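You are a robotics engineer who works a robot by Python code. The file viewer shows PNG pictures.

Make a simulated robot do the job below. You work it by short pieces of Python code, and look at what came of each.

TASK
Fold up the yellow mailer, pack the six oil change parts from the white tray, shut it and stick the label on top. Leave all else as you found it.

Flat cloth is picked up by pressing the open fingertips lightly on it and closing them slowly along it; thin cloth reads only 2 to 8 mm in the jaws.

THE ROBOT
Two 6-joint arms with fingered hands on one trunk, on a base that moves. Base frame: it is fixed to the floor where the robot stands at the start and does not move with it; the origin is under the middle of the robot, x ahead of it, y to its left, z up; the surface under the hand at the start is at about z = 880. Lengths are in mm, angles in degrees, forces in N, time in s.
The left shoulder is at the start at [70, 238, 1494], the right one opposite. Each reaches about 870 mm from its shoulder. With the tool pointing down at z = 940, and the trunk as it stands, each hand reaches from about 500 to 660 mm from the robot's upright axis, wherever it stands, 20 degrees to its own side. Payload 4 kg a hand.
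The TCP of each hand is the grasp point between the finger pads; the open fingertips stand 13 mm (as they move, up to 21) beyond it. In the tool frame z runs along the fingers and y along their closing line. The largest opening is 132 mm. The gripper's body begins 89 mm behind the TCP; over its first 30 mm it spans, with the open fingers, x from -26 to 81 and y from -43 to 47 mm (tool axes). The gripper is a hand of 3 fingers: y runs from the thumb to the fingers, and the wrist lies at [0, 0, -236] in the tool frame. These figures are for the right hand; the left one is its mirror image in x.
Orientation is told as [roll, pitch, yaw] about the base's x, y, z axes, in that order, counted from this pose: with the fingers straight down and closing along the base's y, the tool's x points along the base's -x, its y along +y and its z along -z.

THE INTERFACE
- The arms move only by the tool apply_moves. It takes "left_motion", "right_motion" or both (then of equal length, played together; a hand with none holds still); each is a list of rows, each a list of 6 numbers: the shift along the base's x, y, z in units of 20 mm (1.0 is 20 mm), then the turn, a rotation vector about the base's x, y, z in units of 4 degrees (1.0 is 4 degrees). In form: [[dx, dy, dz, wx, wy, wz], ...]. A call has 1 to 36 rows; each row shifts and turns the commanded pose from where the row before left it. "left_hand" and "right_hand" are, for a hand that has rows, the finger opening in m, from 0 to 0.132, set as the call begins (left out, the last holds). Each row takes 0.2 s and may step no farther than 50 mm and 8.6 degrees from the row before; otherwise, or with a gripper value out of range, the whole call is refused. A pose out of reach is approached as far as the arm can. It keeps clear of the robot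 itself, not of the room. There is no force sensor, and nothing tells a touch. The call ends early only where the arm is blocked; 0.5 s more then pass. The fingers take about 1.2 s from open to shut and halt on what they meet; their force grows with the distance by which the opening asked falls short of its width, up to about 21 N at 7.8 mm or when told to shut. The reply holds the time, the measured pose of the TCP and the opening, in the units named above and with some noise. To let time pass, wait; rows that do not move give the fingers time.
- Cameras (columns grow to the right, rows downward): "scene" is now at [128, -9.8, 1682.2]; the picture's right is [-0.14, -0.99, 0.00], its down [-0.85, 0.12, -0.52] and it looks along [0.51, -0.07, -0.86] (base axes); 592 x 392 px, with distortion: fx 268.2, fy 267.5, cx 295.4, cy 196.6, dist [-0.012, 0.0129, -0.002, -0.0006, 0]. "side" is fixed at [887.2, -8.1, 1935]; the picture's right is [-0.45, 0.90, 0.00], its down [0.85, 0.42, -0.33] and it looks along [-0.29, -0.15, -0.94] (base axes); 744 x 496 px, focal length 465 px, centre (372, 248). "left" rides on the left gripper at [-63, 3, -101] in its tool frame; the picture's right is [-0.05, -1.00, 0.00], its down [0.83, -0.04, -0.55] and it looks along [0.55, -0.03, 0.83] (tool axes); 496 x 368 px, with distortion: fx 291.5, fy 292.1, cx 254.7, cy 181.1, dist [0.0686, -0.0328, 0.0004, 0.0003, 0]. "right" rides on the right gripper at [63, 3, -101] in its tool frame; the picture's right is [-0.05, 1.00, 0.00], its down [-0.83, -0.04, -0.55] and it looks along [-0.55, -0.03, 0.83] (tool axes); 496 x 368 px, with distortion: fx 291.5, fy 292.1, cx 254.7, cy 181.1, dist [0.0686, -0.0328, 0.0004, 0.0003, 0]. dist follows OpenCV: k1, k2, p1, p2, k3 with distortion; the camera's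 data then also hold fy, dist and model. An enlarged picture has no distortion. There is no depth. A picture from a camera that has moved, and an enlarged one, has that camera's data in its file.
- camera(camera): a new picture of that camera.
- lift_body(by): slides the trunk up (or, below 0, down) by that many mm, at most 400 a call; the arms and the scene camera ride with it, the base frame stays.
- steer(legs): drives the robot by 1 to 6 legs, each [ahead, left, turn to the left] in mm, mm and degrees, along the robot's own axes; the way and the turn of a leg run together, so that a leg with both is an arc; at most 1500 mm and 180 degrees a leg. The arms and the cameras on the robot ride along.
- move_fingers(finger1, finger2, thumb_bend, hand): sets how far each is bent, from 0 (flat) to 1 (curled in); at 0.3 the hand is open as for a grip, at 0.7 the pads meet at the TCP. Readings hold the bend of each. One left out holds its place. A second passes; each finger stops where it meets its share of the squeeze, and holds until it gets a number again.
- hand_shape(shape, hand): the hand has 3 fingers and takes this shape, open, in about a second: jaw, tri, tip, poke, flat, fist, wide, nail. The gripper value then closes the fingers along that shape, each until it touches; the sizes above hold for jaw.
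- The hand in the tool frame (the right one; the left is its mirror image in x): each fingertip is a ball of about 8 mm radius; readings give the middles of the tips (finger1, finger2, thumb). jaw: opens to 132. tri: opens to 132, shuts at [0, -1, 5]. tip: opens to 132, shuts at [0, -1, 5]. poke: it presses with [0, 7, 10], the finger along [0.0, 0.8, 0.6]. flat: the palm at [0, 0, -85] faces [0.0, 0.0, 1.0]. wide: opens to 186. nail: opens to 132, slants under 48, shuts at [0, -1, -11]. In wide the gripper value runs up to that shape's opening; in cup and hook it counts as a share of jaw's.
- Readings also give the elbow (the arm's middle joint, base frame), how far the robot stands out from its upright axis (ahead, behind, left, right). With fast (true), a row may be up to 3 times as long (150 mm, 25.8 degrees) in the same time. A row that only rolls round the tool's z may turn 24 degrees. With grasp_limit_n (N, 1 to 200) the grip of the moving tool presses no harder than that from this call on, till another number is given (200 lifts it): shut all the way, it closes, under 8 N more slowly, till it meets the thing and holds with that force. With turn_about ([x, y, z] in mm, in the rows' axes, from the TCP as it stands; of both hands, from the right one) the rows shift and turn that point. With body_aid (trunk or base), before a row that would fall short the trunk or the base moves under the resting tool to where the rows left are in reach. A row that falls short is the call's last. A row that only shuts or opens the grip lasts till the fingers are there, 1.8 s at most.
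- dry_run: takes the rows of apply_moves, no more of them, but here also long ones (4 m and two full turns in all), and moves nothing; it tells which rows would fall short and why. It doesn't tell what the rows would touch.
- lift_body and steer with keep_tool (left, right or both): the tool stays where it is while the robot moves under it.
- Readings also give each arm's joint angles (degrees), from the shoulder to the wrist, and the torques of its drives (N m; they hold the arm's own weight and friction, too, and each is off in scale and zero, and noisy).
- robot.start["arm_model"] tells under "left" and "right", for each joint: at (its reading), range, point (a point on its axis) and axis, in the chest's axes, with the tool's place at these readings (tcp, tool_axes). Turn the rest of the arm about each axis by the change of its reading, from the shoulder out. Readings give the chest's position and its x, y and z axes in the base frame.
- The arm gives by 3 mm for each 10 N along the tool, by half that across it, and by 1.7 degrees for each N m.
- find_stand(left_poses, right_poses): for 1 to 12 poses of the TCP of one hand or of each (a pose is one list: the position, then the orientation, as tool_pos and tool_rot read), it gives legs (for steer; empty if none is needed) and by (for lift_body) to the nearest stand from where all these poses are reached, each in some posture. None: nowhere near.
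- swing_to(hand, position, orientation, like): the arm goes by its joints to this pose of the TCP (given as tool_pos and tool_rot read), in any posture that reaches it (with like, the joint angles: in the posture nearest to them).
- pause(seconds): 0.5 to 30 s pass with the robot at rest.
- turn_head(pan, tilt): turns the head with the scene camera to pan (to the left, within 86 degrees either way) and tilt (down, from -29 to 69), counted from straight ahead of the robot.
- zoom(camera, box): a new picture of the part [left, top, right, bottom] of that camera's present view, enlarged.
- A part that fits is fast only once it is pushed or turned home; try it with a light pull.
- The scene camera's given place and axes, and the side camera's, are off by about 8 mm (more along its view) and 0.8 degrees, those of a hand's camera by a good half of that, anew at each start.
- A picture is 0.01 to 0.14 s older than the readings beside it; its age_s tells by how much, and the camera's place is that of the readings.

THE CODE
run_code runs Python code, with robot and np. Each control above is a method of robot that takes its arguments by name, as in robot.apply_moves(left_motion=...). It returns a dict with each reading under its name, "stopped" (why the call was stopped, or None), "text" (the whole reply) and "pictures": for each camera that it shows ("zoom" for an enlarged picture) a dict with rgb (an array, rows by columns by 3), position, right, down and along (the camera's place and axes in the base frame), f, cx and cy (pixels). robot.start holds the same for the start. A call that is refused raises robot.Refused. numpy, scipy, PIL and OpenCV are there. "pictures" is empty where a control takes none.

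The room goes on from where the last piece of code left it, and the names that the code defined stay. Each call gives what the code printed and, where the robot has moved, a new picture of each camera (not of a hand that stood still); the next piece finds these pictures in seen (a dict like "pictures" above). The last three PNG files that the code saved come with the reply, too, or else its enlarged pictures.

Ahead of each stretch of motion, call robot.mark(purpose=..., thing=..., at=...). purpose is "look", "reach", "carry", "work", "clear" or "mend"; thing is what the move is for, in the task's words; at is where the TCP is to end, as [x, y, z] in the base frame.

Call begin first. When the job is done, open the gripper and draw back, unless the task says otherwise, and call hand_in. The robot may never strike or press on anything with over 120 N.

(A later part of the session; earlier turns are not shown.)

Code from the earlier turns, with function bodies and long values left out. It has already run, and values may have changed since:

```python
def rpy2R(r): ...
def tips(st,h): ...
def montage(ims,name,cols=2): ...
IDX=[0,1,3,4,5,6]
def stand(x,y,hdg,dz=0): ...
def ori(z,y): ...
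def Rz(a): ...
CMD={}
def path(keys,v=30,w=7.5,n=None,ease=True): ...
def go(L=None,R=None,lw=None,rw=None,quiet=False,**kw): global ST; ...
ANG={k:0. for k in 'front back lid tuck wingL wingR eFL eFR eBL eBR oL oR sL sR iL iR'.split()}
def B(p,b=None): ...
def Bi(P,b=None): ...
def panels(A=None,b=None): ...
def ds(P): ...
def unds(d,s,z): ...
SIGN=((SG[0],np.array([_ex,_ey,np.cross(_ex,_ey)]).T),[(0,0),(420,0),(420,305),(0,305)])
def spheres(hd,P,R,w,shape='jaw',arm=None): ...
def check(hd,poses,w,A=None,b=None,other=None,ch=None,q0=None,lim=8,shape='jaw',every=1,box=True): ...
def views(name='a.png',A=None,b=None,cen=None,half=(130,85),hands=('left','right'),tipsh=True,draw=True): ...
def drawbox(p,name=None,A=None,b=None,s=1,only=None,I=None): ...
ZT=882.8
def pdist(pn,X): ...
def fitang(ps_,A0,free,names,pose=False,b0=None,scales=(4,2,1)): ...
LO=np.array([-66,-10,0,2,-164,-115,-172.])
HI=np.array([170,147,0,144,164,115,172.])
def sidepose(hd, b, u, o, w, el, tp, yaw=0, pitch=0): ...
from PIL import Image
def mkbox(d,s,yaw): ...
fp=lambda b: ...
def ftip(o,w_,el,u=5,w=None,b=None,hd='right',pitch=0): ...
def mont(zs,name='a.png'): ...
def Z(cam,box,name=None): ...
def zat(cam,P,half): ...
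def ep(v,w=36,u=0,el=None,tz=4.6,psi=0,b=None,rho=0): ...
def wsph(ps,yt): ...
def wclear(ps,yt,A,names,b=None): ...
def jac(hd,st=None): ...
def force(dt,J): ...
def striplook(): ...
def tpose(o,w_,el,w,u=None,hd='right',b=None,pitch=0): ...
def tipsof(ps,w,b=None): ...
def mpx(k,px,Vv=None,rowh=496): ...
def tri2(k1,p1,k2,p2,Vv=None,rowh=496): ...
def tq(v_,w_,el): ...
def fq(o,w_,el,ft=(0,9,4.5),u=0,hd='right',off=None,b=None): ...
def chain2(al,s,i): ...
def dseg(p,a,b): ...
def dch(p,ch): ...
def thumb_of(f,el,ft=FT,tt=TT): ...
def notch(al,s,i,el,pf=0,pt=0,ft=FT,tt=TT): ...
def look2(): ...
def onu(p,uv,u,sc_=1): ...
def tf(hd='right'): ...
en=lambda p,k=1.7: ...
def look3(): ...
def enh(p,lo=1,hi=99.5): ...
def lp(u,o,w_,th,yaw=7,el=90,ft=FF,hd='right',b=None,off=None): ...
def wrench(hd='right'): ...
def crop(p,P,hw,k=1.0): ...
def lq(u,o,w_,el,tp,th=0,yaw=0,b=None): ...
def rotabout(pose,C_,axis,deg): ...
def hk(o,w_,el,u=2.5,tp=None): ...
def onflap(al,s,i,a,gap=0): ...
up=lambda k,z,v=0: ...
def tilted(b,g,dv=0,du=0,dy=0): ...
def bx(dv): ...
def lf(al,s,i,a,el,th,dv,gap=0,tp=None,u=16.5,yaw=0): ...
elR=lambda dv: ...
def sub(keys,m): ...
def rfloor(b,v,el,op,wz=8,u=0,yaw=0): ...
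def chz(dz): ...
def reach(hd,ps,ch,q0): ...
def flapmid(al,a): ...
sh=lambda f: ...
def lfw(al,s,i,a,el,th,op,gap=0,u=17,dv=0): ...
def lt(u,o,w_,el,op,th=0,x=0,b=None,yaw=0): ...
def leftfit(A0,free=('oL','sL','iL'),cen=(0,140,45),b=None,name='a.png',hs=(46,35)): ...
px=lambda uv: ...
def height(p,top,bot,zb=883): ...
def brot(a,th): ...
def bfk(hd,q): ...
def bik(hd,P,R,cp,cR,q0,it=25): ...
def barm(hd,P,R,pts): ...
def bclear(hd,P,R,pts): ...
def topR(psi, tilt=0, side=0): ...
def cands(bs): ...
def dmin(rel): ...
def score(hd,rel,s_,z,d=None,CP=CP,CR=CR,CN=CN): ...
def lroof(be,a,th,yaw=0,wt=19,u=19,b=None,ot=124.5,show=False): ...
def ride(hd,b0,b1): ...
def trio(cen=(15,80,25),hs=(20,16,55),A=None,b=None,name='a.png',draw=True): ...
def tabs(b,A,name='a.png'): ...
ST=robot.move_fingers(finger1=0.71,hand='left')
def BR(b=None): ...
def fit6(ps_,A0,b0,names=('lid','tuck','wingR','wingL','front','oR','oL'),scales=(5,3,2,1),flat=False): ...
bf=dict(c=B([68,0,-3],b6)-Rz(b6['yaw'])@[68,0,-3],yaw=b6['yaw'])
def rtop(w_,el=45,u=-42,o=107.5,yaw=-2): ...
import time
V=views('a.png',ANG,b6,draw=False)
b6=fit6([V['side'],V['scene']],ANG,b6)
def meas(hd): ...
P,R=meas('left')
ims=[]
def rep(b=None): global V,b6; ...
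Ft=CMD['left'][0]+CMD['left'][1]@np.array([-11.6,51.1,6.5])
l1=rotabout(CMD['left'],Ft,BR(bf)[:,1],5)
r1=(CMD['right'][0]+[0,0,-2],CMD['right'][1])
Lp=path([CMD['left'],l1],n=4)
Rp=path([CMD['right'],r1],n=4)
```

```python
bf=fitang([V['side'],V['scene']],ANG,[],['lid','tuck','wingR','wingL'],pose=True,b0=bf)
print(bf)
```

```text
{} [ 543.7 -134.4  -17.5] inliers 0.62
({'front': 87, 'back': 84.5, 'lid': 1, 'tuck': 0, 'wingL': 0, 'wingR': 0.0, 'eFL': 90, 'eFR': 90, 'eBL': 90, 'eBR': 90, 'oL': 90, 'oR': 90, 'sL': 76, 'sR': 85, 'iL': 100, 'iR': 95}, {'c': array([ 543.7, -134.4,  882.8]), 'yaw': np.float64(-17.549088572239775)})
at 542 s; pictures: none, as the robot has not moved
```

```python
A_,bf=fitang([V['side'],V['scene']],ANG,['back','lid'],['lid','tuck','wingR','wingL','front','oR','oL'],pose=True,b0=dict(c=np.array([539.1,-131.9,ZT]),yaw=-17.4))
ANG.update(back=A_['back'],lid=A_['lid']);BOX=bf;B0=bf
print('tipsL',[np.round(Bi(t,bf),1) for t in tips(ST,'left')],'\ntipsR',[np.round(Bi(t,bf),1) for t in tips(ST,'right')])
Ft=CMD['left'][0]+CMD['left'][1]@np.array([-11.6,51.1,5])
FT84=[0,50.5,5]
k1=rotabout(CMD['left'],Ft,BR(bf)[:,1],14);k1=rotabout(k1,Ft,BR(bf)[:,0],-8);k1=(k1[0]+BR(bf)@[-2,-2,8],k1[1])
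k2=sidepose('left',bf,22,84,50,80,FT84,pitch=-22)
k3=sidepose('left',bf,5,88,90,70,FT84,pitch=-8)
k4=sidepose('left',bf,0,109,90,65,FT84)
for k in (CMD['left'],k1,k2,k3,k4): print(np.round(BR(bf).T@k[1],2).T.tolist())
Lp=path([CMD['left'],k1,k2,k3,k4],v=20,w=5)
check('left',Lp,84,ANG,bf)
```

```text
{'back': 81.7, 'lid': 2.8} [ 538.7 -132.7  -17.4] inliers 0.55
tipsL [array([40.5, 86.3,  9.3]), array([55.1, 81.8, 27.8]), array([ 52.6, 181.5,  47. ])] 
tipsR [array([ -48.8, -109. ,   75.6]), array([ -25.2, -108.6,   76.1]), array([ -36.6, -127.9,   58.4])]
[[0.58, -0.27, 0.77], [-0.06, -0.96, -0.29], [0.81, 0.12, -0.57]]
[[0.75, -0.18, 0.64], [-0.13, -0.98, -0.13], [0.65, 0.01, -0.76]]
[[0.93, -0.0, 0.37], [-0.07, -0.98, 0.16], [0.37, -0.17, -0.91]]
[[0.99, 0.0, 0.14], [-0.05, -0.94, 0.34], [0.13, -0.34, -0.93]]
[[1.0, -0.0, 0.0], [0.0, -0.91, 0.42], [-0.0, -0.42, -0.91]]
0 [626 -21 911] [ -12   -8   96    9  -33 -130]  table:f1tip:-2 base:f1tip:-6 front:cam:1 back:f2tip:4 eFL:palm:-3 oL:palm:-5 sL:palm:-9 iL:palm:-9
1 [628 -21 910] [ -10   -7   97    8  -40 -127]  table:f1tip:-0 base:f1tip:-4 front:cam:5 back:f2tip:3 eFL:f1:1 oL:palm:0 sL:f1:-6 iL:f1:-6
2 [628 -21 910] [  -8   -7   97    8  -47 -125]  table:f1tip:2 base:f1tip:-1 front:cam:7 back:f2tip:3 eFL:f1:5 oL:f1:1 sL:f1:-5 iL:f1:-5
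3 [628 -21 910] [  -6   -6   97    8  -54 -123]  table:f1tip:5 base:f1tip:2 back:f2tip:4 oL:f1:4 sL:f1:-3 iL:f1:-3
4 [626 -20 912] [  -4   -5   97    9  -60 -120]  base:f1tip:6 back:f2tip:6 oL:f1:6 sL:f1:1 iL:f1:1
5 [620 -18 915] [  -2   -4   98   10  -66 -117]  sL:f1:4 iL:f1:4
6 [614 -16 919] [  -1   -3   98   12  -72 -114]  sL:f1:8 iL:f1:8
7 [607 -13 924] [   1   -1   98   14  -78 -112]  
8 [601 -11 930] [   3    0   98   16  -84 -109]  
9 [596 -10 939] [   6    1   97   19  -90 -107]  
10 [591  -8 950] [   8    3   96   22  -96 -106]  
11 [587  -6 959] [  11    4   94   25 -101 -104]  
12 [586  -1 960] [  14    5   90   28 -104 -103]  
13 [586  10 958] [  18    7   84   31 -106 -103]  
14 [586  17 956] [  19    8   81   33 -107 -103]
at 542 s; pictures: none, as the robot has not moved
```

```python
k4=sidepose('left',bf,0,109,84,65,FT84)
Lp=path([CMD['left'],k1,k2,k3,k4],v=20,w=5)
robot.mark(purpose='reach',thing='yellow mailer, left wall',at=[float(x) for x in k4[0]])
go(Lp)
V=views('a.png',ANG,bf,draw=True)
A_,b_=fitang([V['side'],V['scene']],ANG,[],['lid','tuck','wingR','wingL','front','oR','oL'],pose=True,b0=bf)
print('tipsL',[np.round(Bi(t,bf),1) for t in tips(ST,'left')])
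tabs(bf,ANG,'b.png')
```

```text
t 545.9 stopped None base [102.3, -187.2, 0.2] chest z 1431.1
left [584.6  16.7 957.5] err [-1.1 -0.3  7.5] [-0.4  0.3 -0.1] w 83.6 q [  18.4    8.3   82.5   33.3 -108.1 -102.4] 
    tq [11.41, 2.22, 6.27, 0.3, -0.08, 0.09] tips [[-12.4, 50.4, 4.7], [12.3, 49.9, 5.2], [-0.2, -50.9, 4.1]]
{} [ 538.9 -132.7  -17.5] inliers 0.57
tipsL [array([-13.3, 108.8,  92.2]), array([ 11.3, 109. ,  91.4]), array([ -1.2, 200.5,  49.1])]
at 546 s; pictures: scene, left, side, a.png, b.png
```

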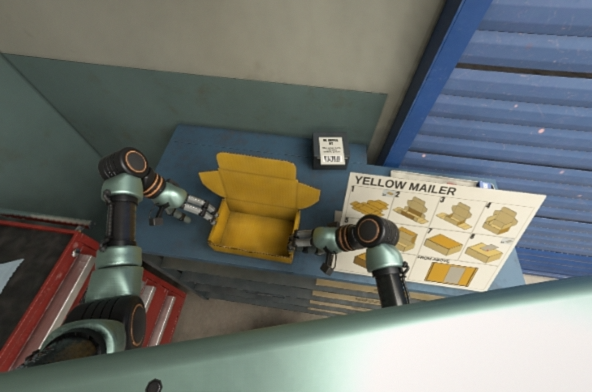

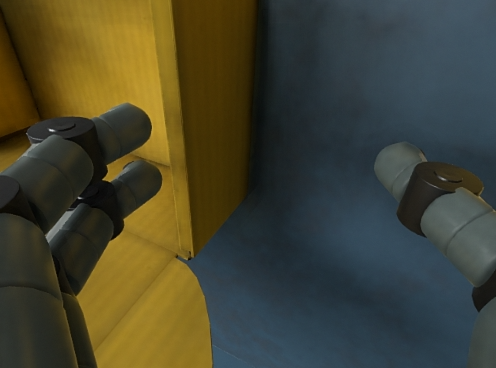

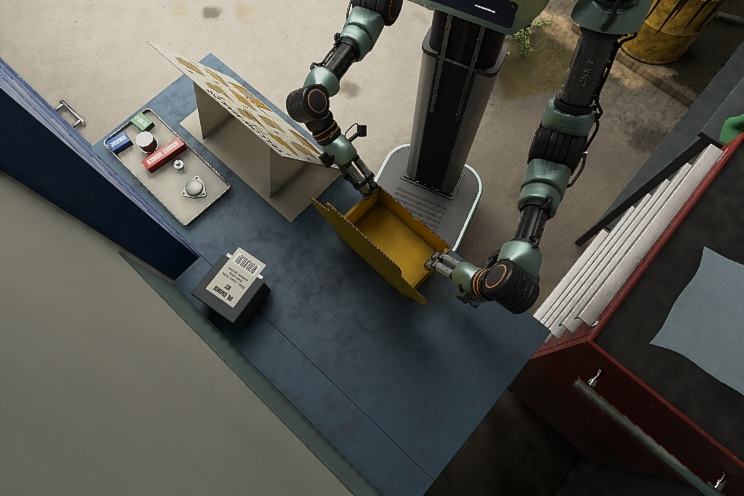

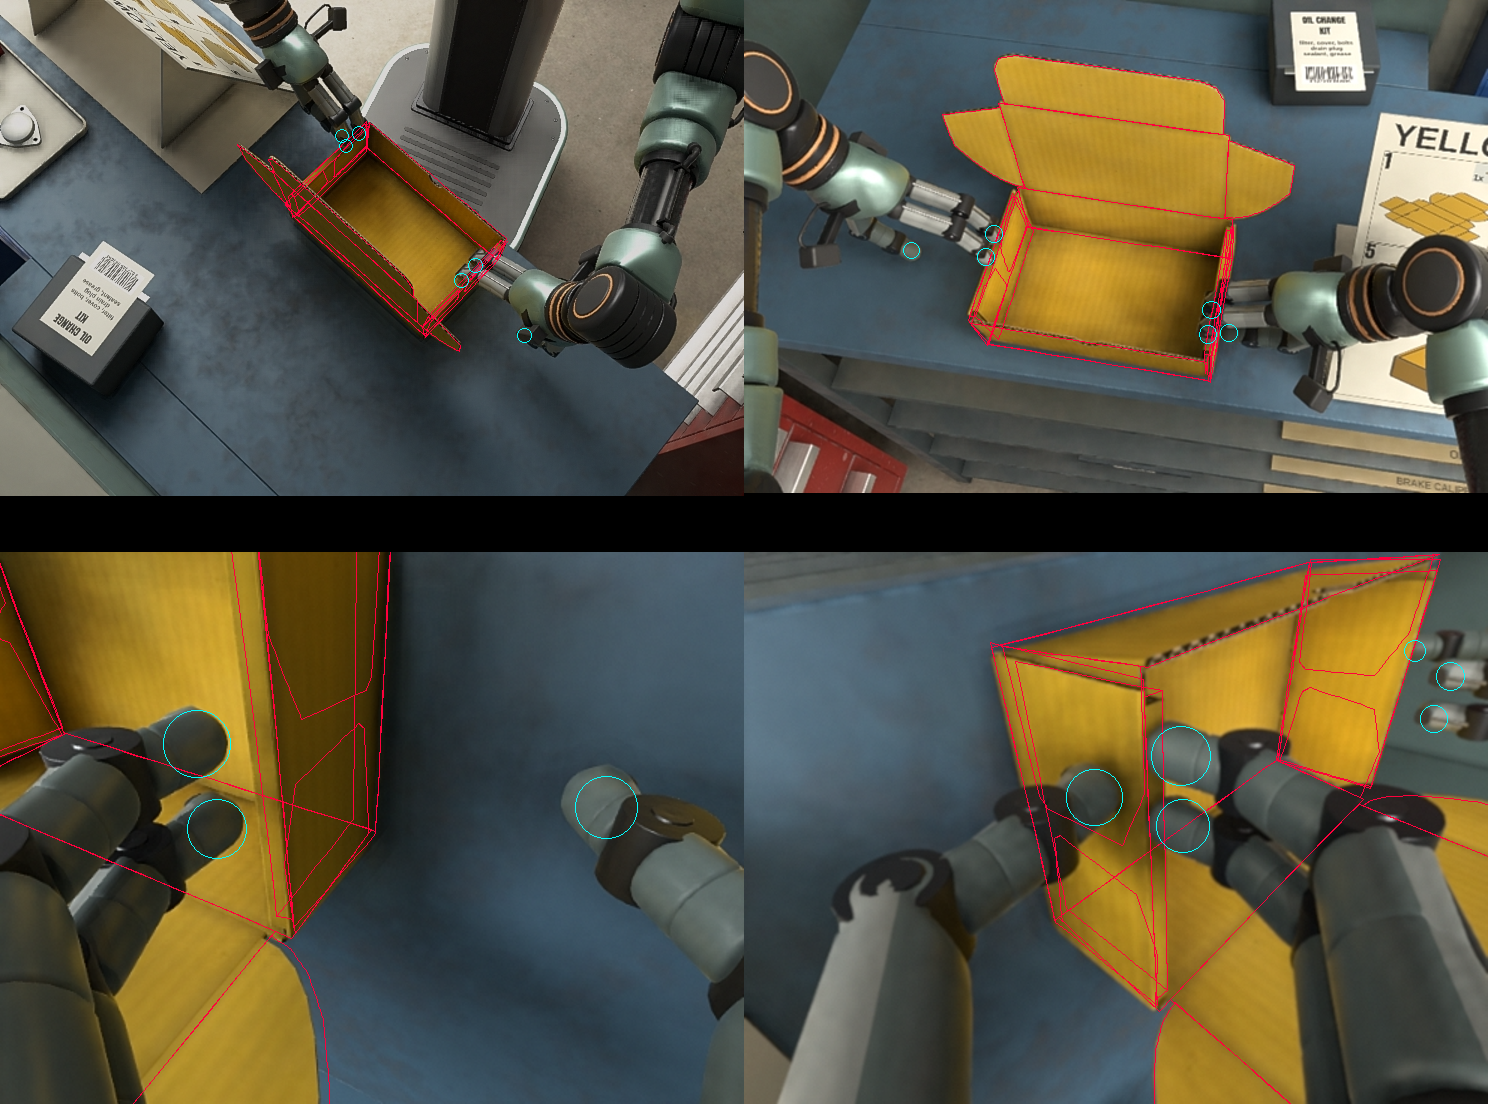

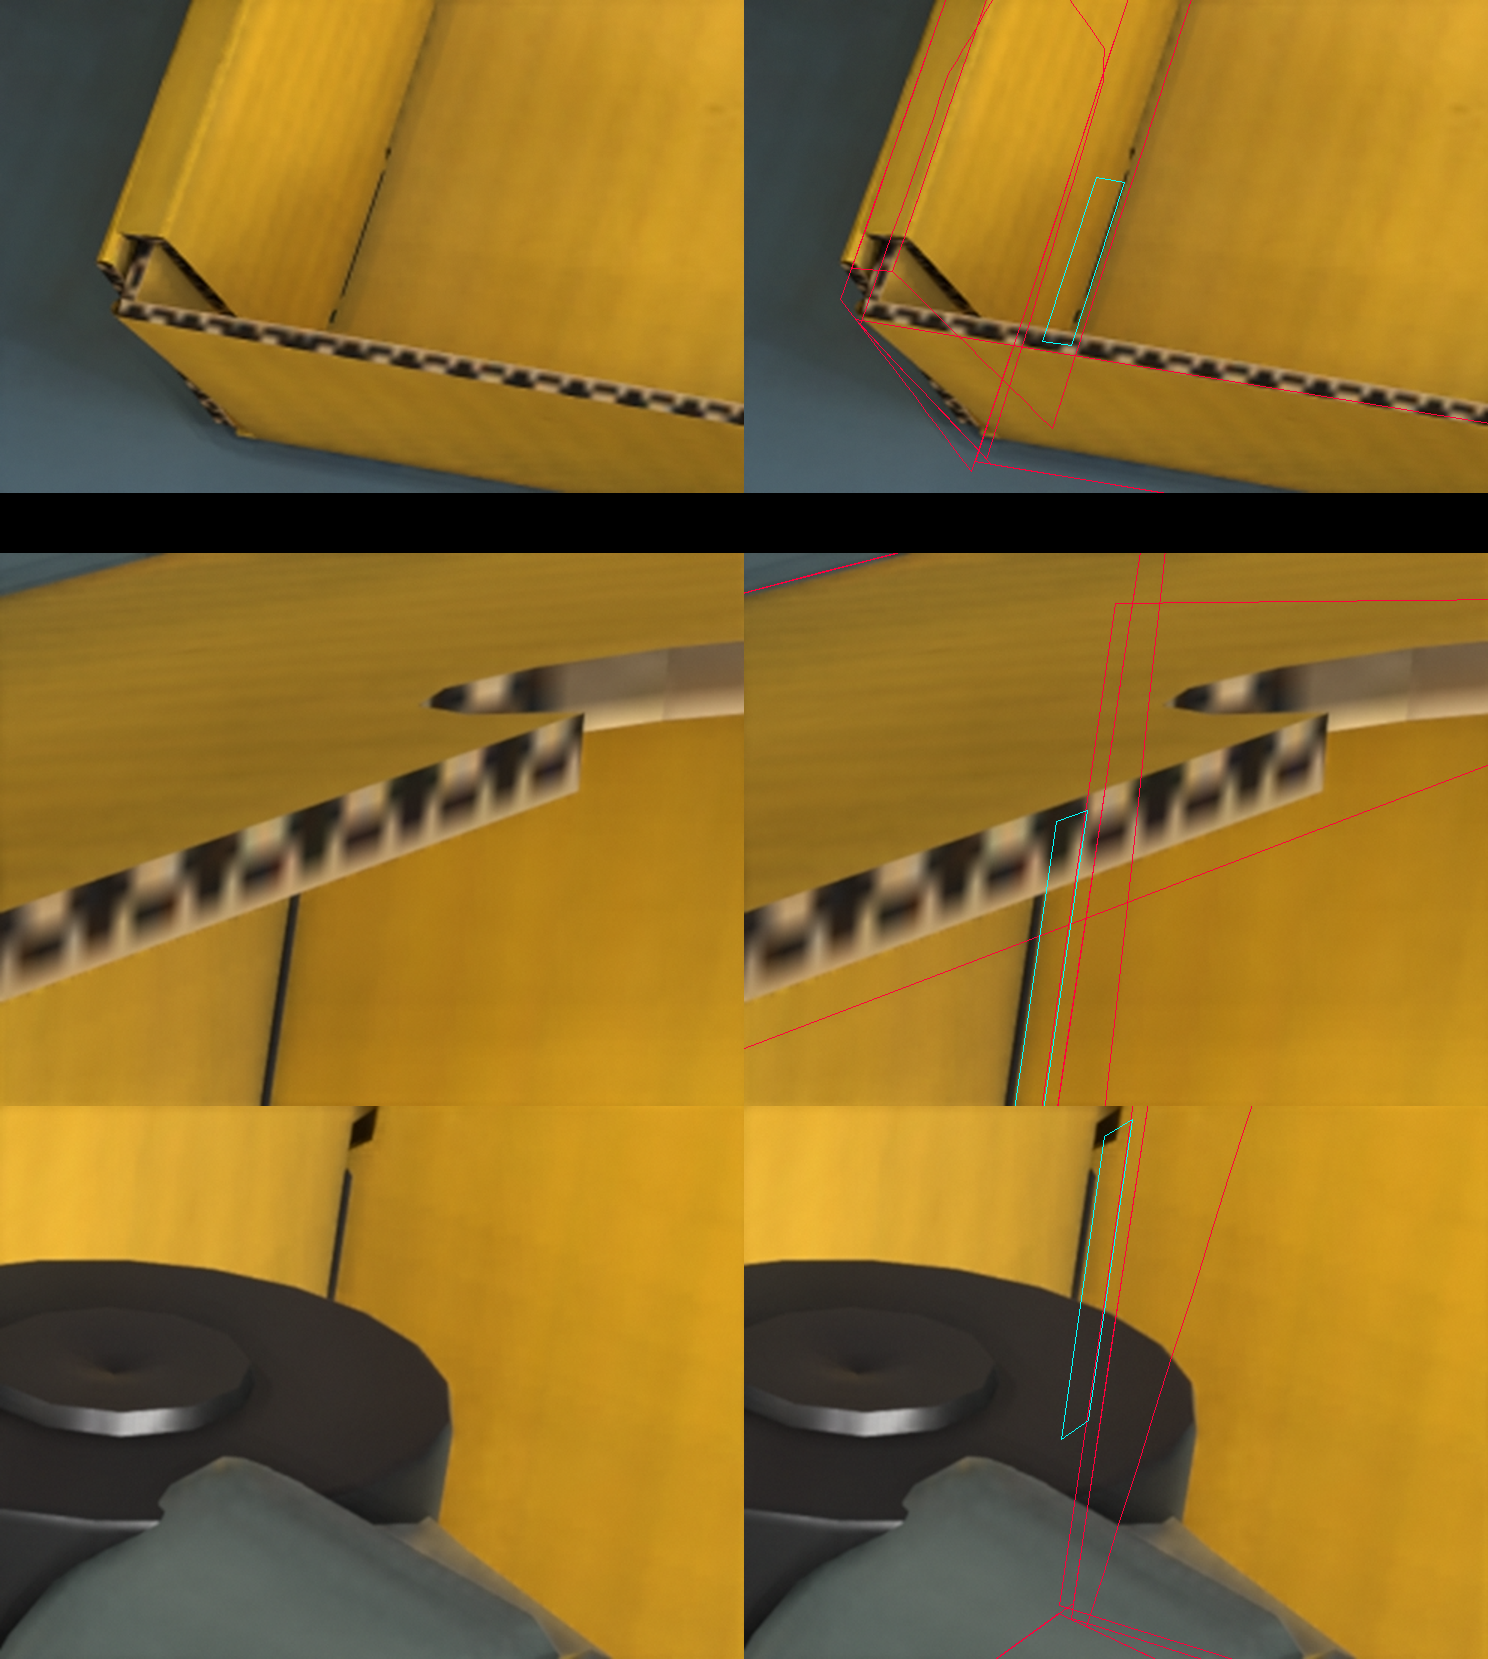

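```python
k5=(CMD['left'][0]+BR(bf)@[1,-0.5,-23],CMD['left'][1])
robot.mark(purpose='work',thing='yellow mailer, left wall',at=[float(x) for x in k5[0]])
go(path([CMD['left'],k5],v=6))
print('tipsL',[np.round(Bi(t,bf),1) for t in tips(ST,'left')])
tabs(bf,ANG,'b.png')
V=views('a.png',ANG,bf,draw=False)
```

```text
t 547.4 stopped None base [102.3, -187.2, 0.2] chest z 1431.3
left [585.1  15.9 938.3] err [-1.4 -0.3 11.3] [-1.5  0.3 -0.5] w 89.0 q [  18.7    8.4   78.1   33.8 -104.8 -104.9] 
    tq [6.12, 2.07, 1.67, -1.25, 0.82, 0.12] tips [[-12.2, 54.4, 5.1], [12.2, 54.3, 5.1], [-0.2, -50.9, 4.1]]
tipsL [array([-12.9, 104.8,  75.2]), array([ 11.5, 104.7,  75.2]), array([  0. , 199.4,  29.1])]
at 547 s; pictures: scene, left, side, b.png, a.png
```

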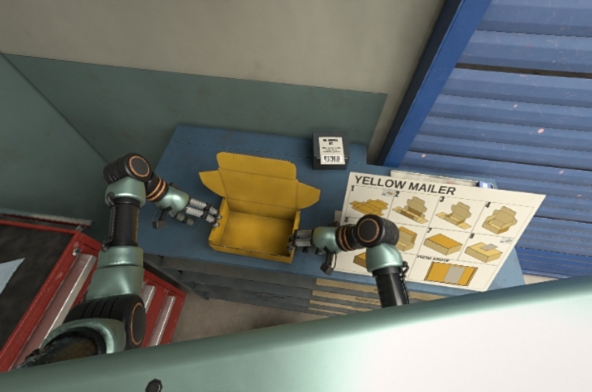

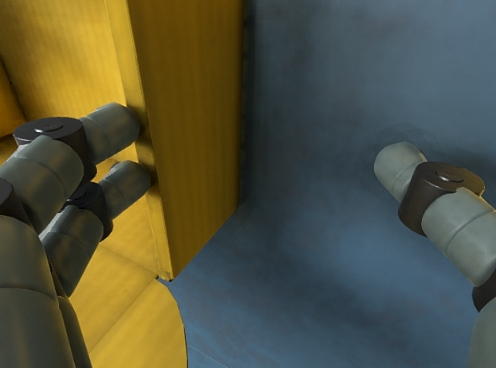

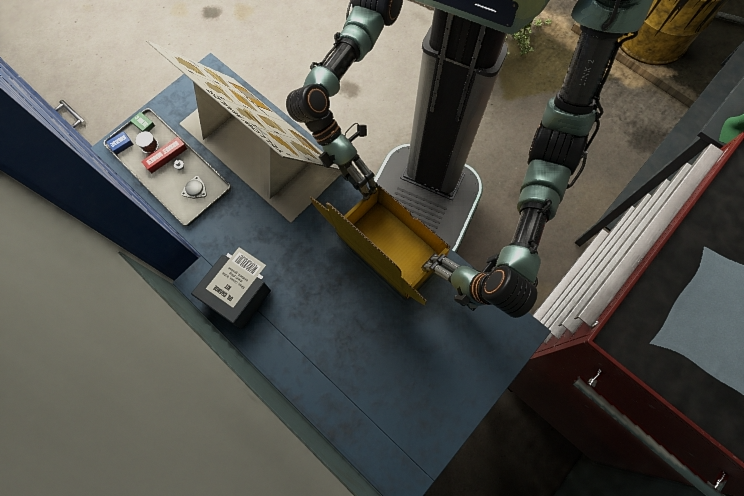

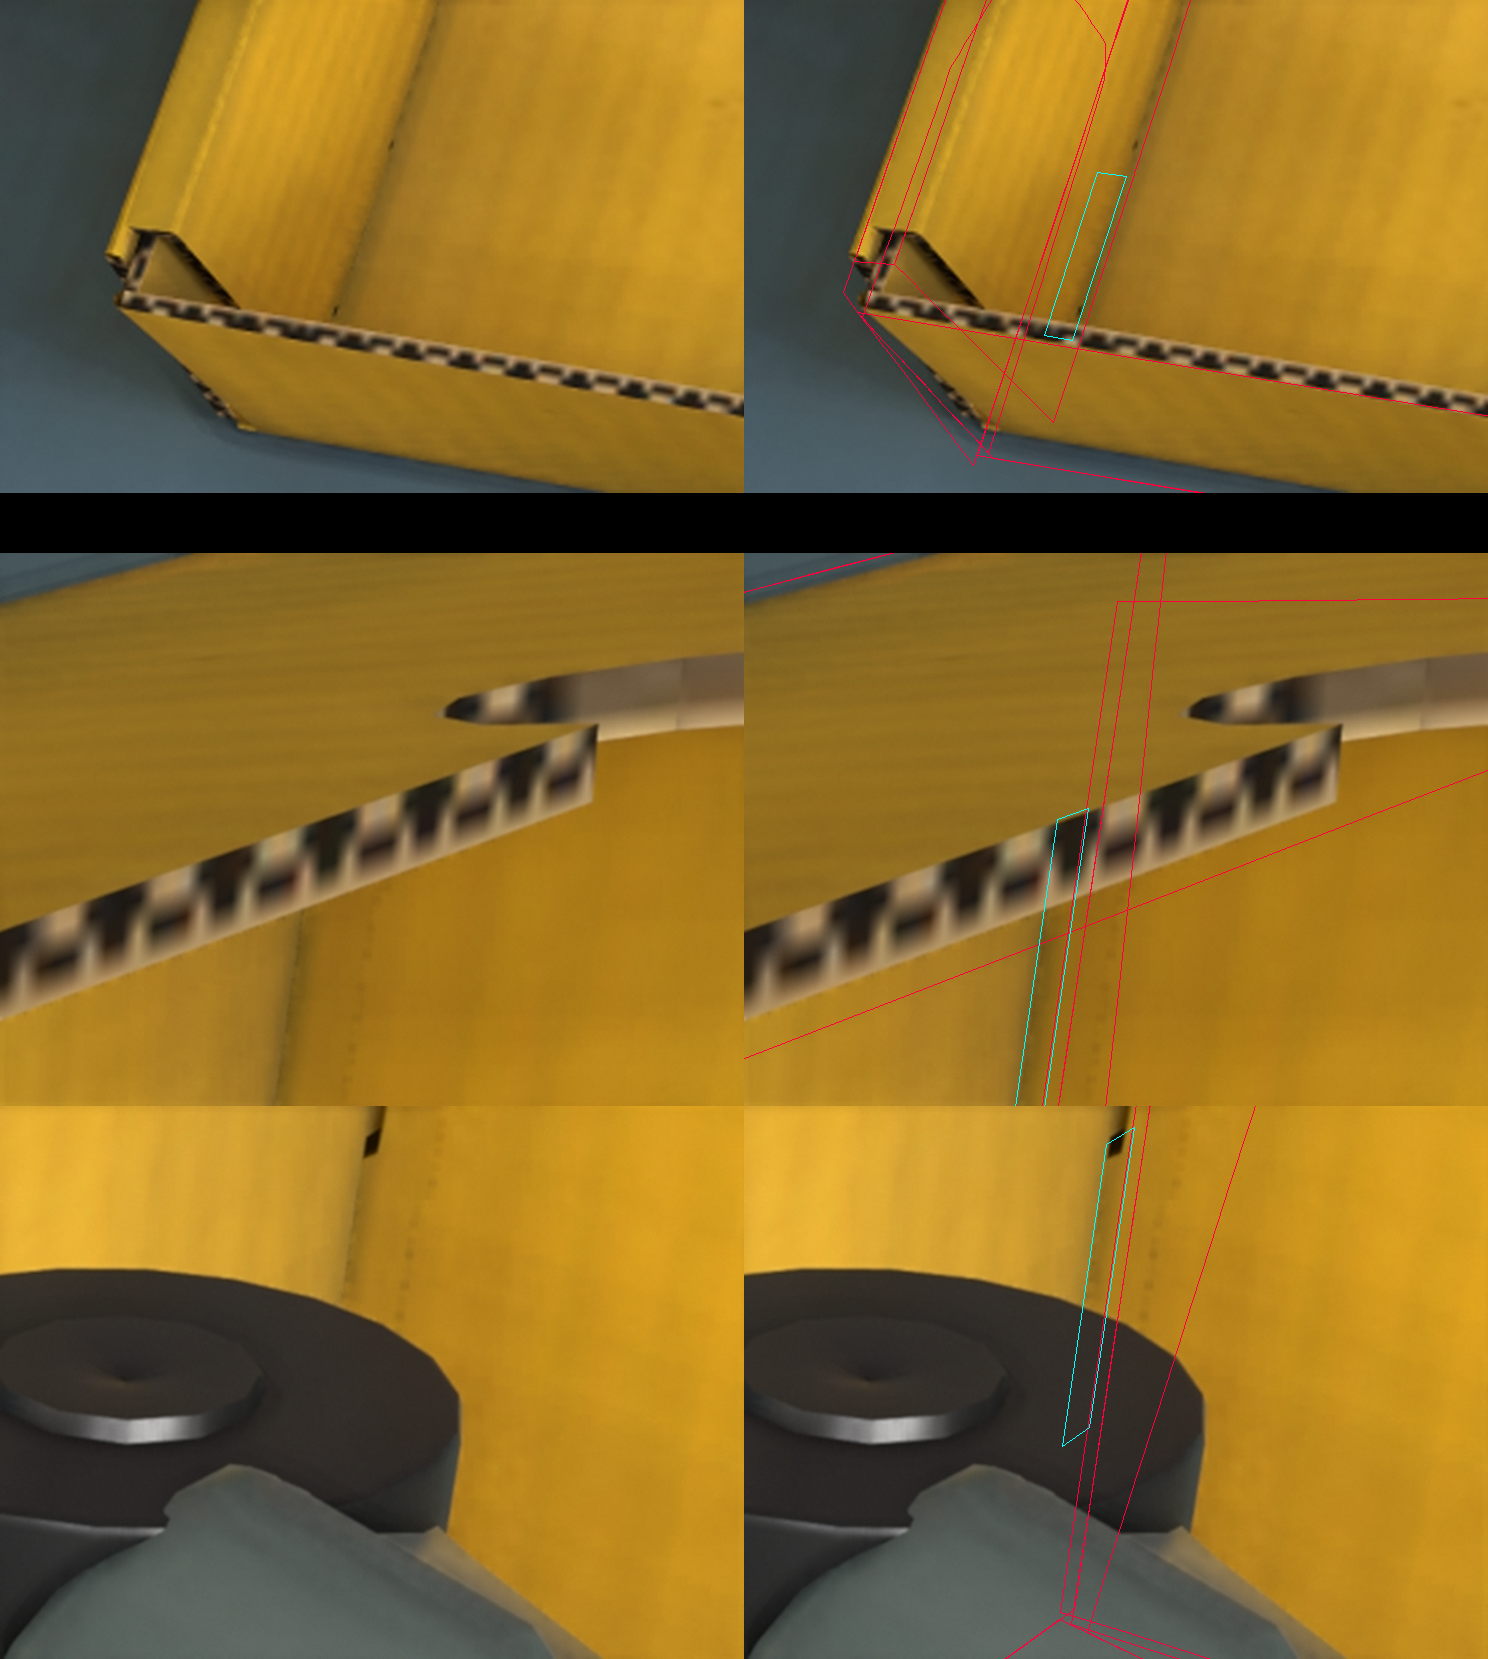

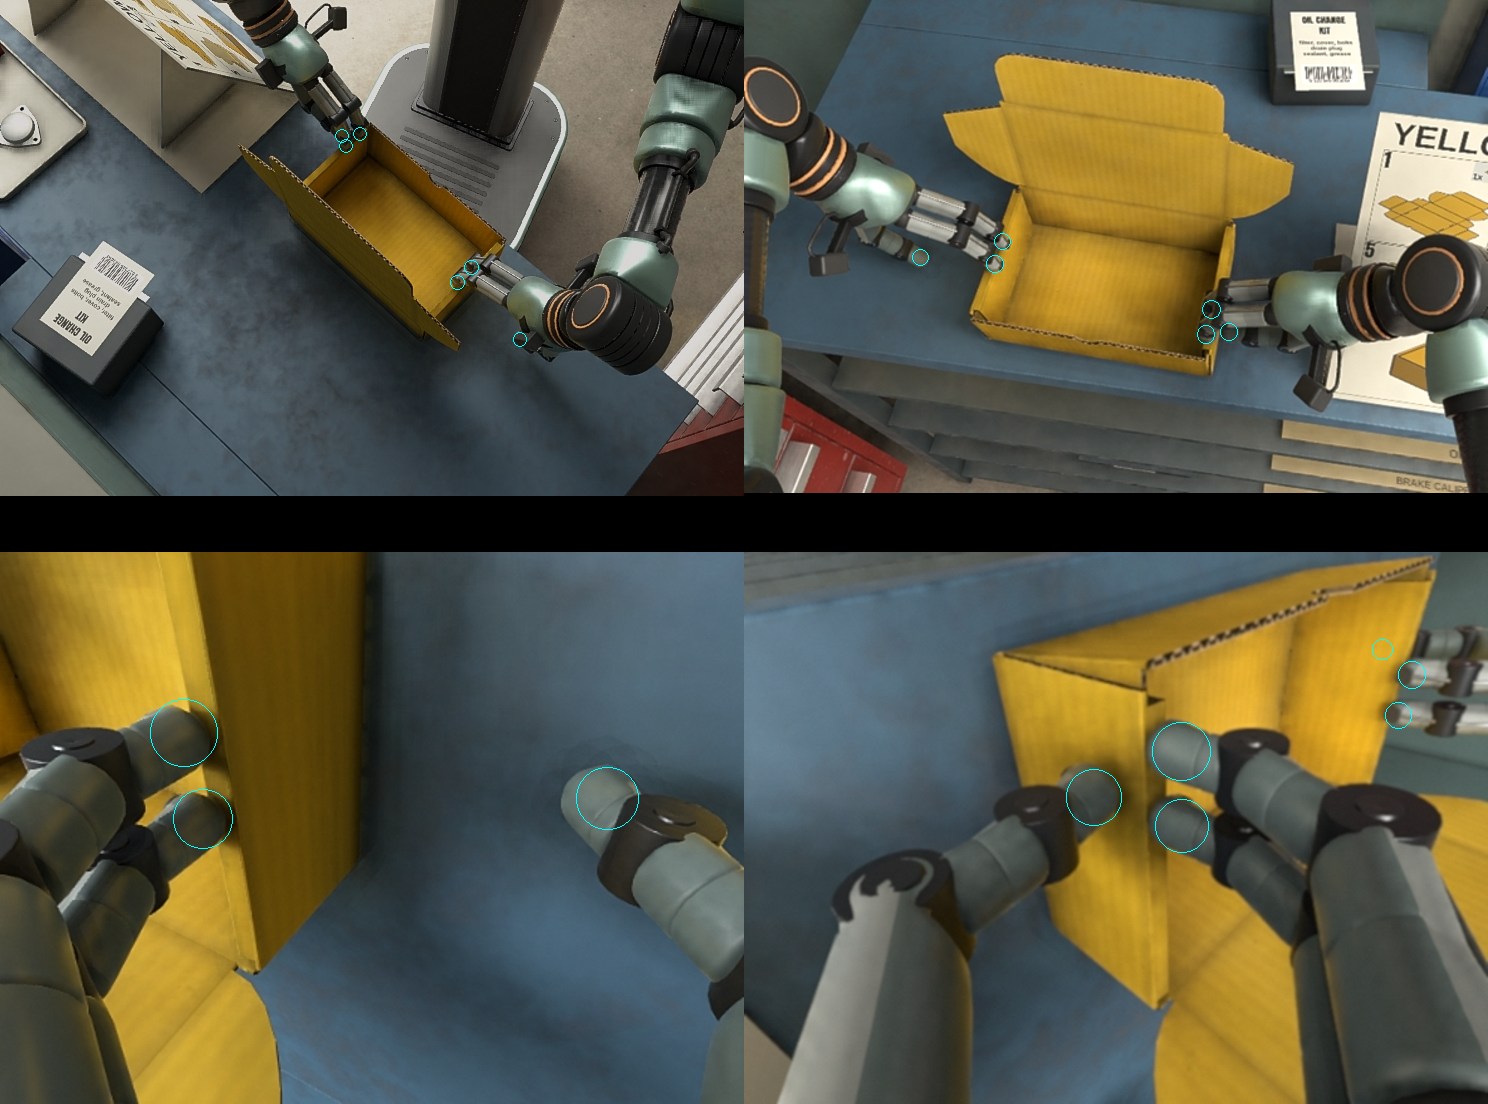

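```python
p1=Z('side',[92,98,242,238]);p2=Z('scene',[325,165,555,300])
montage([Image.fromarray(p1['rgb']).resize((744,int(p1['rgb'].shape[0]*744/p1['rgb'].shape[1])),Image.BICUBIC),Image.fromarray(p2['rgb']).resize((744,int(p2['rgb'].shape[0]*744/p2['rgb'].shape[1])),Image.BICUBIC)],'a.png')
print(SIGN); print(ds(bf['c']))
```

```text
((array([ 553.4, -370.5, 1146. ]), array([[-0.3, -0.5,  0.8],
       [-1. ,  0.1, -0.2],
       [ 0. , -0.9, -0.5]])), [(0, 0), (420, 0), (420, 305), (0, 305)])
[ 87.5 404.2 882.8]
at 547 s; pictures: a.png
```

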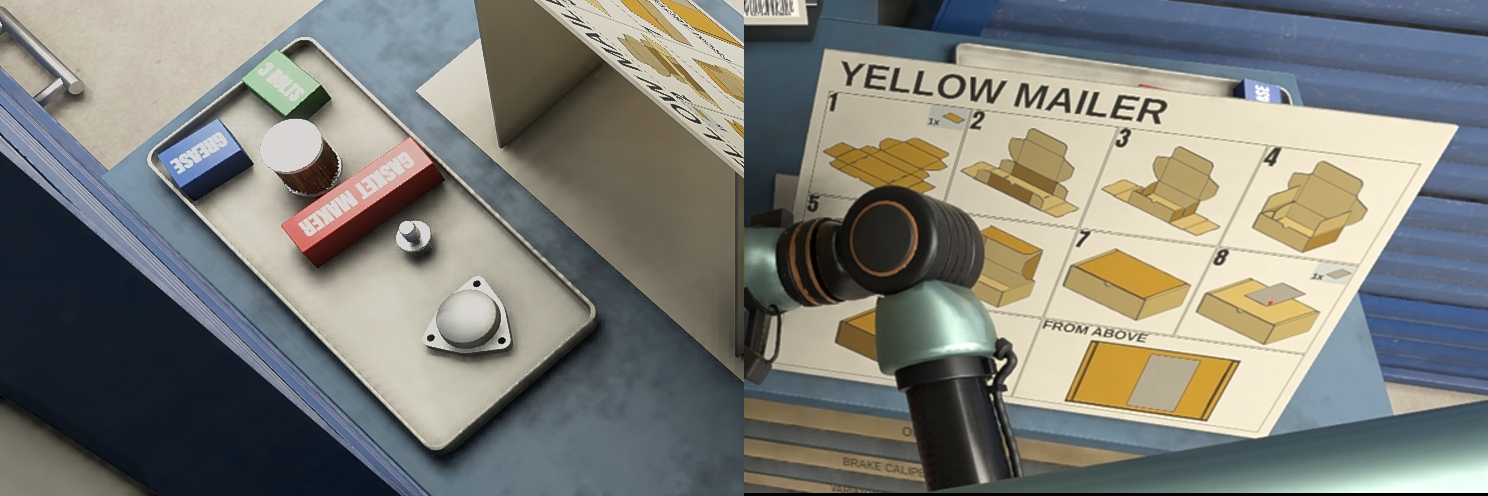

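```python
LAY={'green':((37,10),'v',12),'blue':((-20,10),'v',12),'red':((8,10),'v',32),'plug':((3,-31),'u',16),'filter':((3,-69),'u',22),'cover':((3,60),'u',12)}
PICK={'cover':([619.8,-640.4,895],range(0,360,30)),'plug':([583,-709,899],range(0,360,30)),'red':([575,-757,897],(67,247)),'filter':([566,-816,905],(-20,160,10,190,-50,130)),'green':([519.4,-865,895],(-15,165)),'blue':([594.5,-883,895],(66,246))}
TL=(-24,-12,0,12,24)
def cands2(b):
    P=[];R=[];meta=[]
    for k,(p,ps_) in PICK.items():
        for psi in ps_:
            for tl in TL: P.append(p);R.append(topR(psi,tl));meta.append((k,0,psi,tl))
        (u,v),ax,w=LAY[k]
        for psi in ((90,270) if ax=='v' else (0,180)):
            for tl in TL:
                R_=topR(psi+b['yaw'],tl);p=B([u,v,w],b)
                N,X,r=spheres('right',p,R_,45)
                m=min((pdist(pn,X)-r).min() for n,pn in panels(ANG,b).items() if n in('lid','tuck','wingL','wingR','front','back','iL','iR'))
                if m>3: P.append(p);R.append(R_);meta.append((k,1,psi,tl))
    return np.array(P,float),np.array(R),meta
def score2(rel,s_,d,CP,CR,meta,z=1494):
    p=unds(d,s_,0);ch=stand(p[0],p[1],-15.9+rel,z-1494)
    q,e,pts=bik('right',CP,CR,ch[0],ch[1],[20,30,0,70,0,-80,0],it=22)
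    m=np.minimum(q[:,IDX]-LO[IDX],HI[IDX]-q[:,IDX]);m[:,2]=np.minimum(HI[3]-q[:,3],q[:,3]-24)
    sc=np.minimum(np.where(e<1,m.min(1)*4,-e),bclear('right',CP,CR,pts)-8)
    out={}
    for k in PICK:
        best=(-999,)
        for tl in TL:
            a=[(sc[i],m_[2]) for i,m_ in enumerate(meta) if m_[0]==k and m_[1]==0 and m_[3]==tl];c=[(sc[i],m_[2]) for i,m_ in enumerate(meta) if m_[0]==k and m_[1]==1 and m_[3]==tl]
            if a and c:
                a=max(a);c=max(c);best=max(best,(round(min(a[0],c[0])),tl,a[1],round(a[0]),c[1],round(c[0])))
        out[k]=best
    return out,sc,q
for sb in (404,440):
    b=mkbox(87.5,sb,-17.4);CP,CR,meta=cands2(b);res=[]
    for rel in (50,60,70,80):
        for s_ in (680,720,760,800,840):
            o,_,_=score2(rel,s_,-dmin(rel)-5,CP,CR,meta);res.append((min(x[0] for x in o.values()),rel,s_,o))
    res.sort(key=lambda x:-x[0]);print(sb)
    for x in res[:4]:print(x)
```

```text
404
(-26, 60, 840, {'cover': (2, 24, 330, 23, 0, 2), 'plug': (13, 24, 0, 38, 0, 13), 'red': (-10, 0, 67, 49, 90, -10), 'filter': (10, 12, 160, 48, 0, 10), 'green': (-26, -12, -15, 14, 90, -26), 'blue': (-17, 12, 246, -7, 90, -17)})
(-54, 60, 720, {'cover': (21, 24, 330, 28, 0, 21), 'plug': (40, 24, 150, 41, 0, 40), 'red': (10, 0, 247, 10, 90, 11), 'filter': (24, 12, 130, 24, 0, 43), 'green': (-54, 24, 165, 17, 270, -54), 'blue': (-7, 0, 66, -7, 270, -3)})
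(-68, 60, 760, {'cover': (13, 24, 330, 27, 0, 13), 'plug': (32, 24, 0, 38, 0, 32), 'red': (5, 0, 247, 18, 90, 5), 'filter': (29, 12, 10, 30, 0, 29), 'green': (-68, 24, 165, 19, 270, -68), 'blue': (-19, 0, 66, 5, 270, -19)})
(-71, 50, 680, {'cover': (-13, 24, 0, 21, 0, -13), 'plug': (22, 24, 0, 27, 0, 22), 'red': (-51, 0, 67, 33, 90, -51), 'filter': (17, 12, 160, 41, 0, 17), 'green': (-71, -12, -15, 13, 90, -71), 'blue': (-11, 12, 246, -7, 90, -11)})
440
(-20, 60, 840, {'cover': (6, 24, 330, 23, 0, 6), 'plug': (18, 24, 0, 38, 0, 18), 'red': (0, 0, 67, 49, 90, 0), 'filter': (17, 12, 160, 48, 0, 17), 'green': (-20, -12, -15, 14, 90, -20), 'blue': (-7, 12, 246, -7, 90, 10)})
(-38, 60, 720, {'cover': (28, 24, 330, 28, 0, 30), 'plug': (43, 12, 150, 52, 0, 43), 'red': (10, 0, 247, 10, 90, 19), 'filter': (24, 12, 130, 24, 0, 32), 'green': (-38, 24, 165, 17, 270, -38), 'blue': (-7, 0, 66, -7, 270, 5)})
(-47, 50, 680, {'cover': (5, 24, 0, 21, 0, 5), 'plug': (18, 24, 0, 27, 0, 18), 'red': (-26, 0, 67, 33, 90, -26), 'filter': (32, 12, 160, 41, 0, 32), 'green': (-47, -12, -15, 13, 90, -47), 'blue': (-7, 12, 246, -7, 90, 4)})
(-56, 60, 760, {'cover': (20, 24, 330, 27, 0, 20), 'plug': (29, 12, 150, 49, 0, 29), 'red': (11, 0, 247, 18, 90, 11), 'filter': (30, 12, 10, 30, 0, 32), 'green': (-56, 24, 165, 19, 270, -56), 'blue': (-4, 0, 66, 5, 270, -4)})
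at 547 s; pictures: none, as the robot has not moved
```

```python
t0=time.time()
for db,sb,yw in ((150,404,-17.4),(200,404,-17.4),(250,390,-17.4),(200,340,-17.4),(200,404,0),(170,404,10)):
    b=mkbox(db,sb,yw);CP,CR,meta=cands2(b);res=[]
    for rel in (45,55,62):
        for s_ in (700,750,800):
            o,_,_=score2(rel,s_,-dmin(rel)-3,CP,CR,meta);res.append((min(x[0] for x in o.values()),rel,s_,o))
    res.sort(key=lambda x:-x[0]);print(db,sb,yw,round(time.time()-t0))
    for x in res[:2]:print('  ',x)
```

```text
150 404 -17.4 1
   (5, 62, 750, {'cover': (38, 12, 330, 42, 0, 38), 'plug': (37, 12, 150, 52, 180, 37), 'red': (10, 12, 67, 10, 270, 19), 'filter': (35, 24, 160, 44, 180, 35), 'green': (13, 24, 165, 14, 270, 13), 'blue': (5, 0, 66, 5, 270, 29)})
   (5, 62, 800, {'cover': (30, 24, 330, 30, 0, 37), 'plug': (36, 0, 0, 37, 0, 36), 'red': (15, 0, 67, 15, 90, 31), 'filter': (24, 12, 130, 24, 180, 34), 'green': (7, 24, 165, 23, 270, 7), 'blue': (5, 0, 66, 5, 270, 21)})
200 404 -17.4 1
   (14, 55, 700, {'cover': (36, 12, 330, 36, 0, 42), 'plug': (41, 12, 0, 45, 180, 41), 'red': (43, 0, 67, 43, 90, 45), 'filter': (43, 12, 160, 48, 180, 43), 'green': (20, -12, -15, 20, 90, 37), 'blue': (14, -12, 66, 37, 90, 14)})
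   (6, 55, 750, {'cover': (21, 24, 0, 21, 0, 33), 'plug': (38, 0, 300, 39, 0, 38), 'red': (33, 0, 67, 44, 90, 33), 'filter': (37, 12, 160, 48, 180, 37), 'green': (26, -12, -15, 26, 90, 27), 'blue': (6, -12, 66, 37, 90, 6)})
250 390 -17.4 2
   (20, 55, 700, {'cover': (21, 24, 0, 21, 0, 22), 'plug': (25, 0, 300, 42, 0, 25), 'red': (43, 0, 67, 43, 90, 55), 'filter': (34, 12, 160, 48, 180, 34), 'green': (20, -12, -15, 20, 90, 41), 'blue': (31, -12, 66, 37, 90, 31)})
   (5, 62, 750, {'cover': (15, 24, 330, 31, 0, 15), 'plug': (6, 0, 0, 6, 0, 17), 'red': (10, 12, 67, 10, 270, 54), 'filter': (24, 12, 130, 24, 180, 27), 'green': (14, 24, 165, 14, 270, 41), 'blue': (5, 0, 66, 5, 270, 42)})
200 340 -17.4 3
   (4, 55, 700, {'cover': (21, 24, 0, 21, 0, 38), 'plug': (44, 12, 0, 45, 0, 44), 'red': (21, 0, 67, 43, 90, 21), 'filter': (42, 0, -20, 42, 0, 46), 'green': (9, 24, 165, 11, 270, 9), 'blue': (4, -12, 66, 37, 90, 4)})
   (-26, 55, 750, {'cover': (-17, -24, 150, 19, 180, -17), 'plug': (36, 12, 0, 45, 0, 36), 'red': (-14, 12, 67, 10, 270, -14), 'filter': (34, 0, -50, 38, 0, 34), 'green': (-26, 24, 165, 12, 270, -26), 'blue': (-17, 12, 246, -7, 270, -17)})
200 404 0 3
   (19, 55, 700, {'cover': (36, 12, 330, 36, 0, 41), 'plug': (39, 12, 0, 45, 180, 39), 'red': (43, 0, 67, 43, 90, 43), 'filter': (40, 12, 160, 48, 180, 40), 'green': (20, -12, -15, 20, 90, 37), 'blue': (19, -12, 66, 37, 90, 19)})
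   (9, 55, 750, {'cover': (21, 24, 0, 21, 0, 31), 'plug': (37, 0, 300, 39, 0, 37), 'red': (31, 0, 67, 44, 90, 31), 'filter': (39, 12, 160, 48, 180, 39), 'green': (26, -12, -15, 26, 90, 26), 'blue': (9, -12, 66, 37, 90, 9)})
170 404 10 4
   (9, 55, 700, {'cover': (29, 12, 330, 36, 0, 29), 'plug': (42, 0, 300, 42, 180, 46), 'red': (30, 0, 67, 43, 90, 30), 'filter': (42, 12, 160, 48, 180, 42), 'green': (20, -12, -15, 20, 90, 26), 'blue': (9, -12, 66, 37, 90, 9)})
   (5, 62, 750, {'cover': (42, 12, 330, 42, 0, 44), 'plug': (41, 12, 150, 52, 180, 41), 'red': (10, 12, 67, 10, 270, 32), 'filter': (38, 24, 160, 44, 180, 38), 'green': (14, 24, 165, 14, 270, 27), 'blue': (5, 0, 66, 5, 270, 38)})
at 547 s; pictures: none, as the robot has not moved
```

```python
def lidframe(b,phi,back=None):
    back=ANG['back'] if back is None else back
    H=np.array([67+69.3*np.cos(np.radians(back)),0,69.3*np.sin(np.radians(back))-1]);c,s=np.cos(np.radians(phi)),np.sin(np.radians(phi))
    return H,np.array([-s,0,c]),np.array([-c,0,-s])   # hinge, along the lid, inner normal
def wpt(hd,b,phi,a,x,y,n=0,back=None):
    sg=1 if hd=='left' else -1;H,ey,en=lidframe(b,phi,back);eo=np.array([0,sg,0.]);c,s=np.cos(np.radians(a)),np.sin(np.radians(a))
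    return H+103*eo+y*ey+x*(c*eo+s*en)+n*(s*eo-c*en)    # n: out of the wing's outer face
def wori(hd,psi,el,roll=0):
    sg=1 if hd=='left' else -1;p,e=np.radians(psi),np.radians(el)
    z=np.array([np.cos(p)*np.cos(e),-sg*np.sin(p)*np.cos(e),-np.sin(e)]);y=np.array([np.sin(p),sg*np.cos(p),0])
    return ori(z,y)@Rz(roll*sg)
def wpose(hd,b,phi,a,psi,el,x=38,y=75,n=0,tp=(0,0,4.5),roll=0,back=None):
    R=BR(b)@wori(hd,psi,el,roll);return B(wpt(hd,b,phi,a,x,y,n,back),b)-R@np.array(tp,float),R
def evalp(hd,poses,ch,q0=[10,20,0,80,0,-60,0]):
    P=np.array([p[0] for p in poses]);R=np.array([p[1] for p in poses])
    q,e,pts=bik(hd,P,R,ch[0],ch[1],q0,it=30)
    m=np.minimum(q[:,IDX]-LO[IDX],HI[IDX]-q[:,IDX]);m[:,2]=np.minimum(HI[3]-q[:,3],q[:,3]-24)
    return q,np.where(e<1,m.min(1),-e),bclear(hd,P,R,pts)
for db,sb in ((230,400),(230,360),(230,320),(180,320),(270,380)):
  b=mkbox(db,sb,-17.4)
  for off in (0,-40):
    p=unds(-275,sb+off,0);ch=stand(p[0],p[1],-17.4,0)
    for hd in ('right','left'):
        ps_=[wpose(hd,b,-5,0,68,45,x=70),wpose(hd,b,-5,0,68,45),wpose(hd,b,-5,45,35,45),wpose(hd,b,-5,97,30,45),wpose(hd,b,52,95,30,25)]
        q,m,c=evalp(hd,ps_,ch);print(db,sb,off,hd,m.round(0),c.round(0),q[[1,3,4]][:,IDX].round(0).tolist() if sb==320 and db==230 and off==0 else '')
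```

```text
230 400 0 right [ 20.  16.   6. -31.   3.] [  4.   3. -11.  28.  16.] 
230 400 0 left [24. 20. 11.  2.  7.] [171. 172. 191. 192.  95.] 
230 400 -40 right [25. 21. 13.  4. 10.] [  6.   5. -11.  28.  16.] 
230 400 -40 left [ 19.  15.   3. -53.   1.] [171. 172. 191. 192.  95.] 
230 360 0 right [ 20.  16.   6. -31.   3.] [ 5.  4. 17. 56. 47.] 
230 360 0 left [24. 20. 11.  2.  7.] [171. 172. 191. 192.  95.] 
230 360 -40 right [25. 21. 13.  4. 10.] [ 6.  5. 17. 56. 47.] 
230 360 -40 left [ 19.  15.   3. -53.   1.] [171. 172. 191. 192.  95.] 
230 320 0 right [ 20.  16.   6. -31.   3.] [ 5.  6. 46. 89. 76.] [[20.0, 6.0, 74.0, 49.0, -78.0, 17.0], [-3.0, -10.0, 101.0, 12.0, -61.0, 52.0], [-16.0, -7.0, 90.0, 59.0, -30.0, 13.0]]
230 320 0 left [24. 20. 11.  2.  7.] [171. 172. 185. 192.  95.] [[20.0, 10.0, 72.0, 52.0, -79.0, 16.0], [-3.0, -8.0, 102.0, 17.0, -61.0, 54.0], [-16.0, -3.0, 91.0, 63.0, -30.0, 14.0]]
230 320 -40 right [25. 21. 13.  4. 10.] [ 7.  8. 46. 89. 76.] 
230 320 -40 left [ 19.  15.   3. -53.   1.] [171. 172. 189. 192.  95.] 
180 320 0 right [ 22.  18.   5. -45.   3.] [ -1.   1.  68. 111.  95.] 
180 320 0 left [26. 21. 10. -2.  7.] [175. 175. 184. 192.  95.] 
180 320 -40 right [28. 24. 14.  4. 10.] [ -1.   1.  68. 111.  95.] 
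180 320 -40 left [ 20.  15.   1. -73.  -2.] [166. 169. 191. 192.  95.] 
270 380 0 right [ 19.  15.   6. -19.   3.] [21. 20.  3. 31.  8.] 
270 380 0 left [22. 19. 11.  3.  8.] [131. 132. 173. 187.  95.] 
270 380 -40 right [23. 20. 13.  5. 10.] [23. 21.  3. 31.  8.] 
270 380 -40 left [ 18.  14.   4. -37.   2.] [131. 132. 173. 187.  95.]
at 547 s; pictures: none, as the robot has not moved
```

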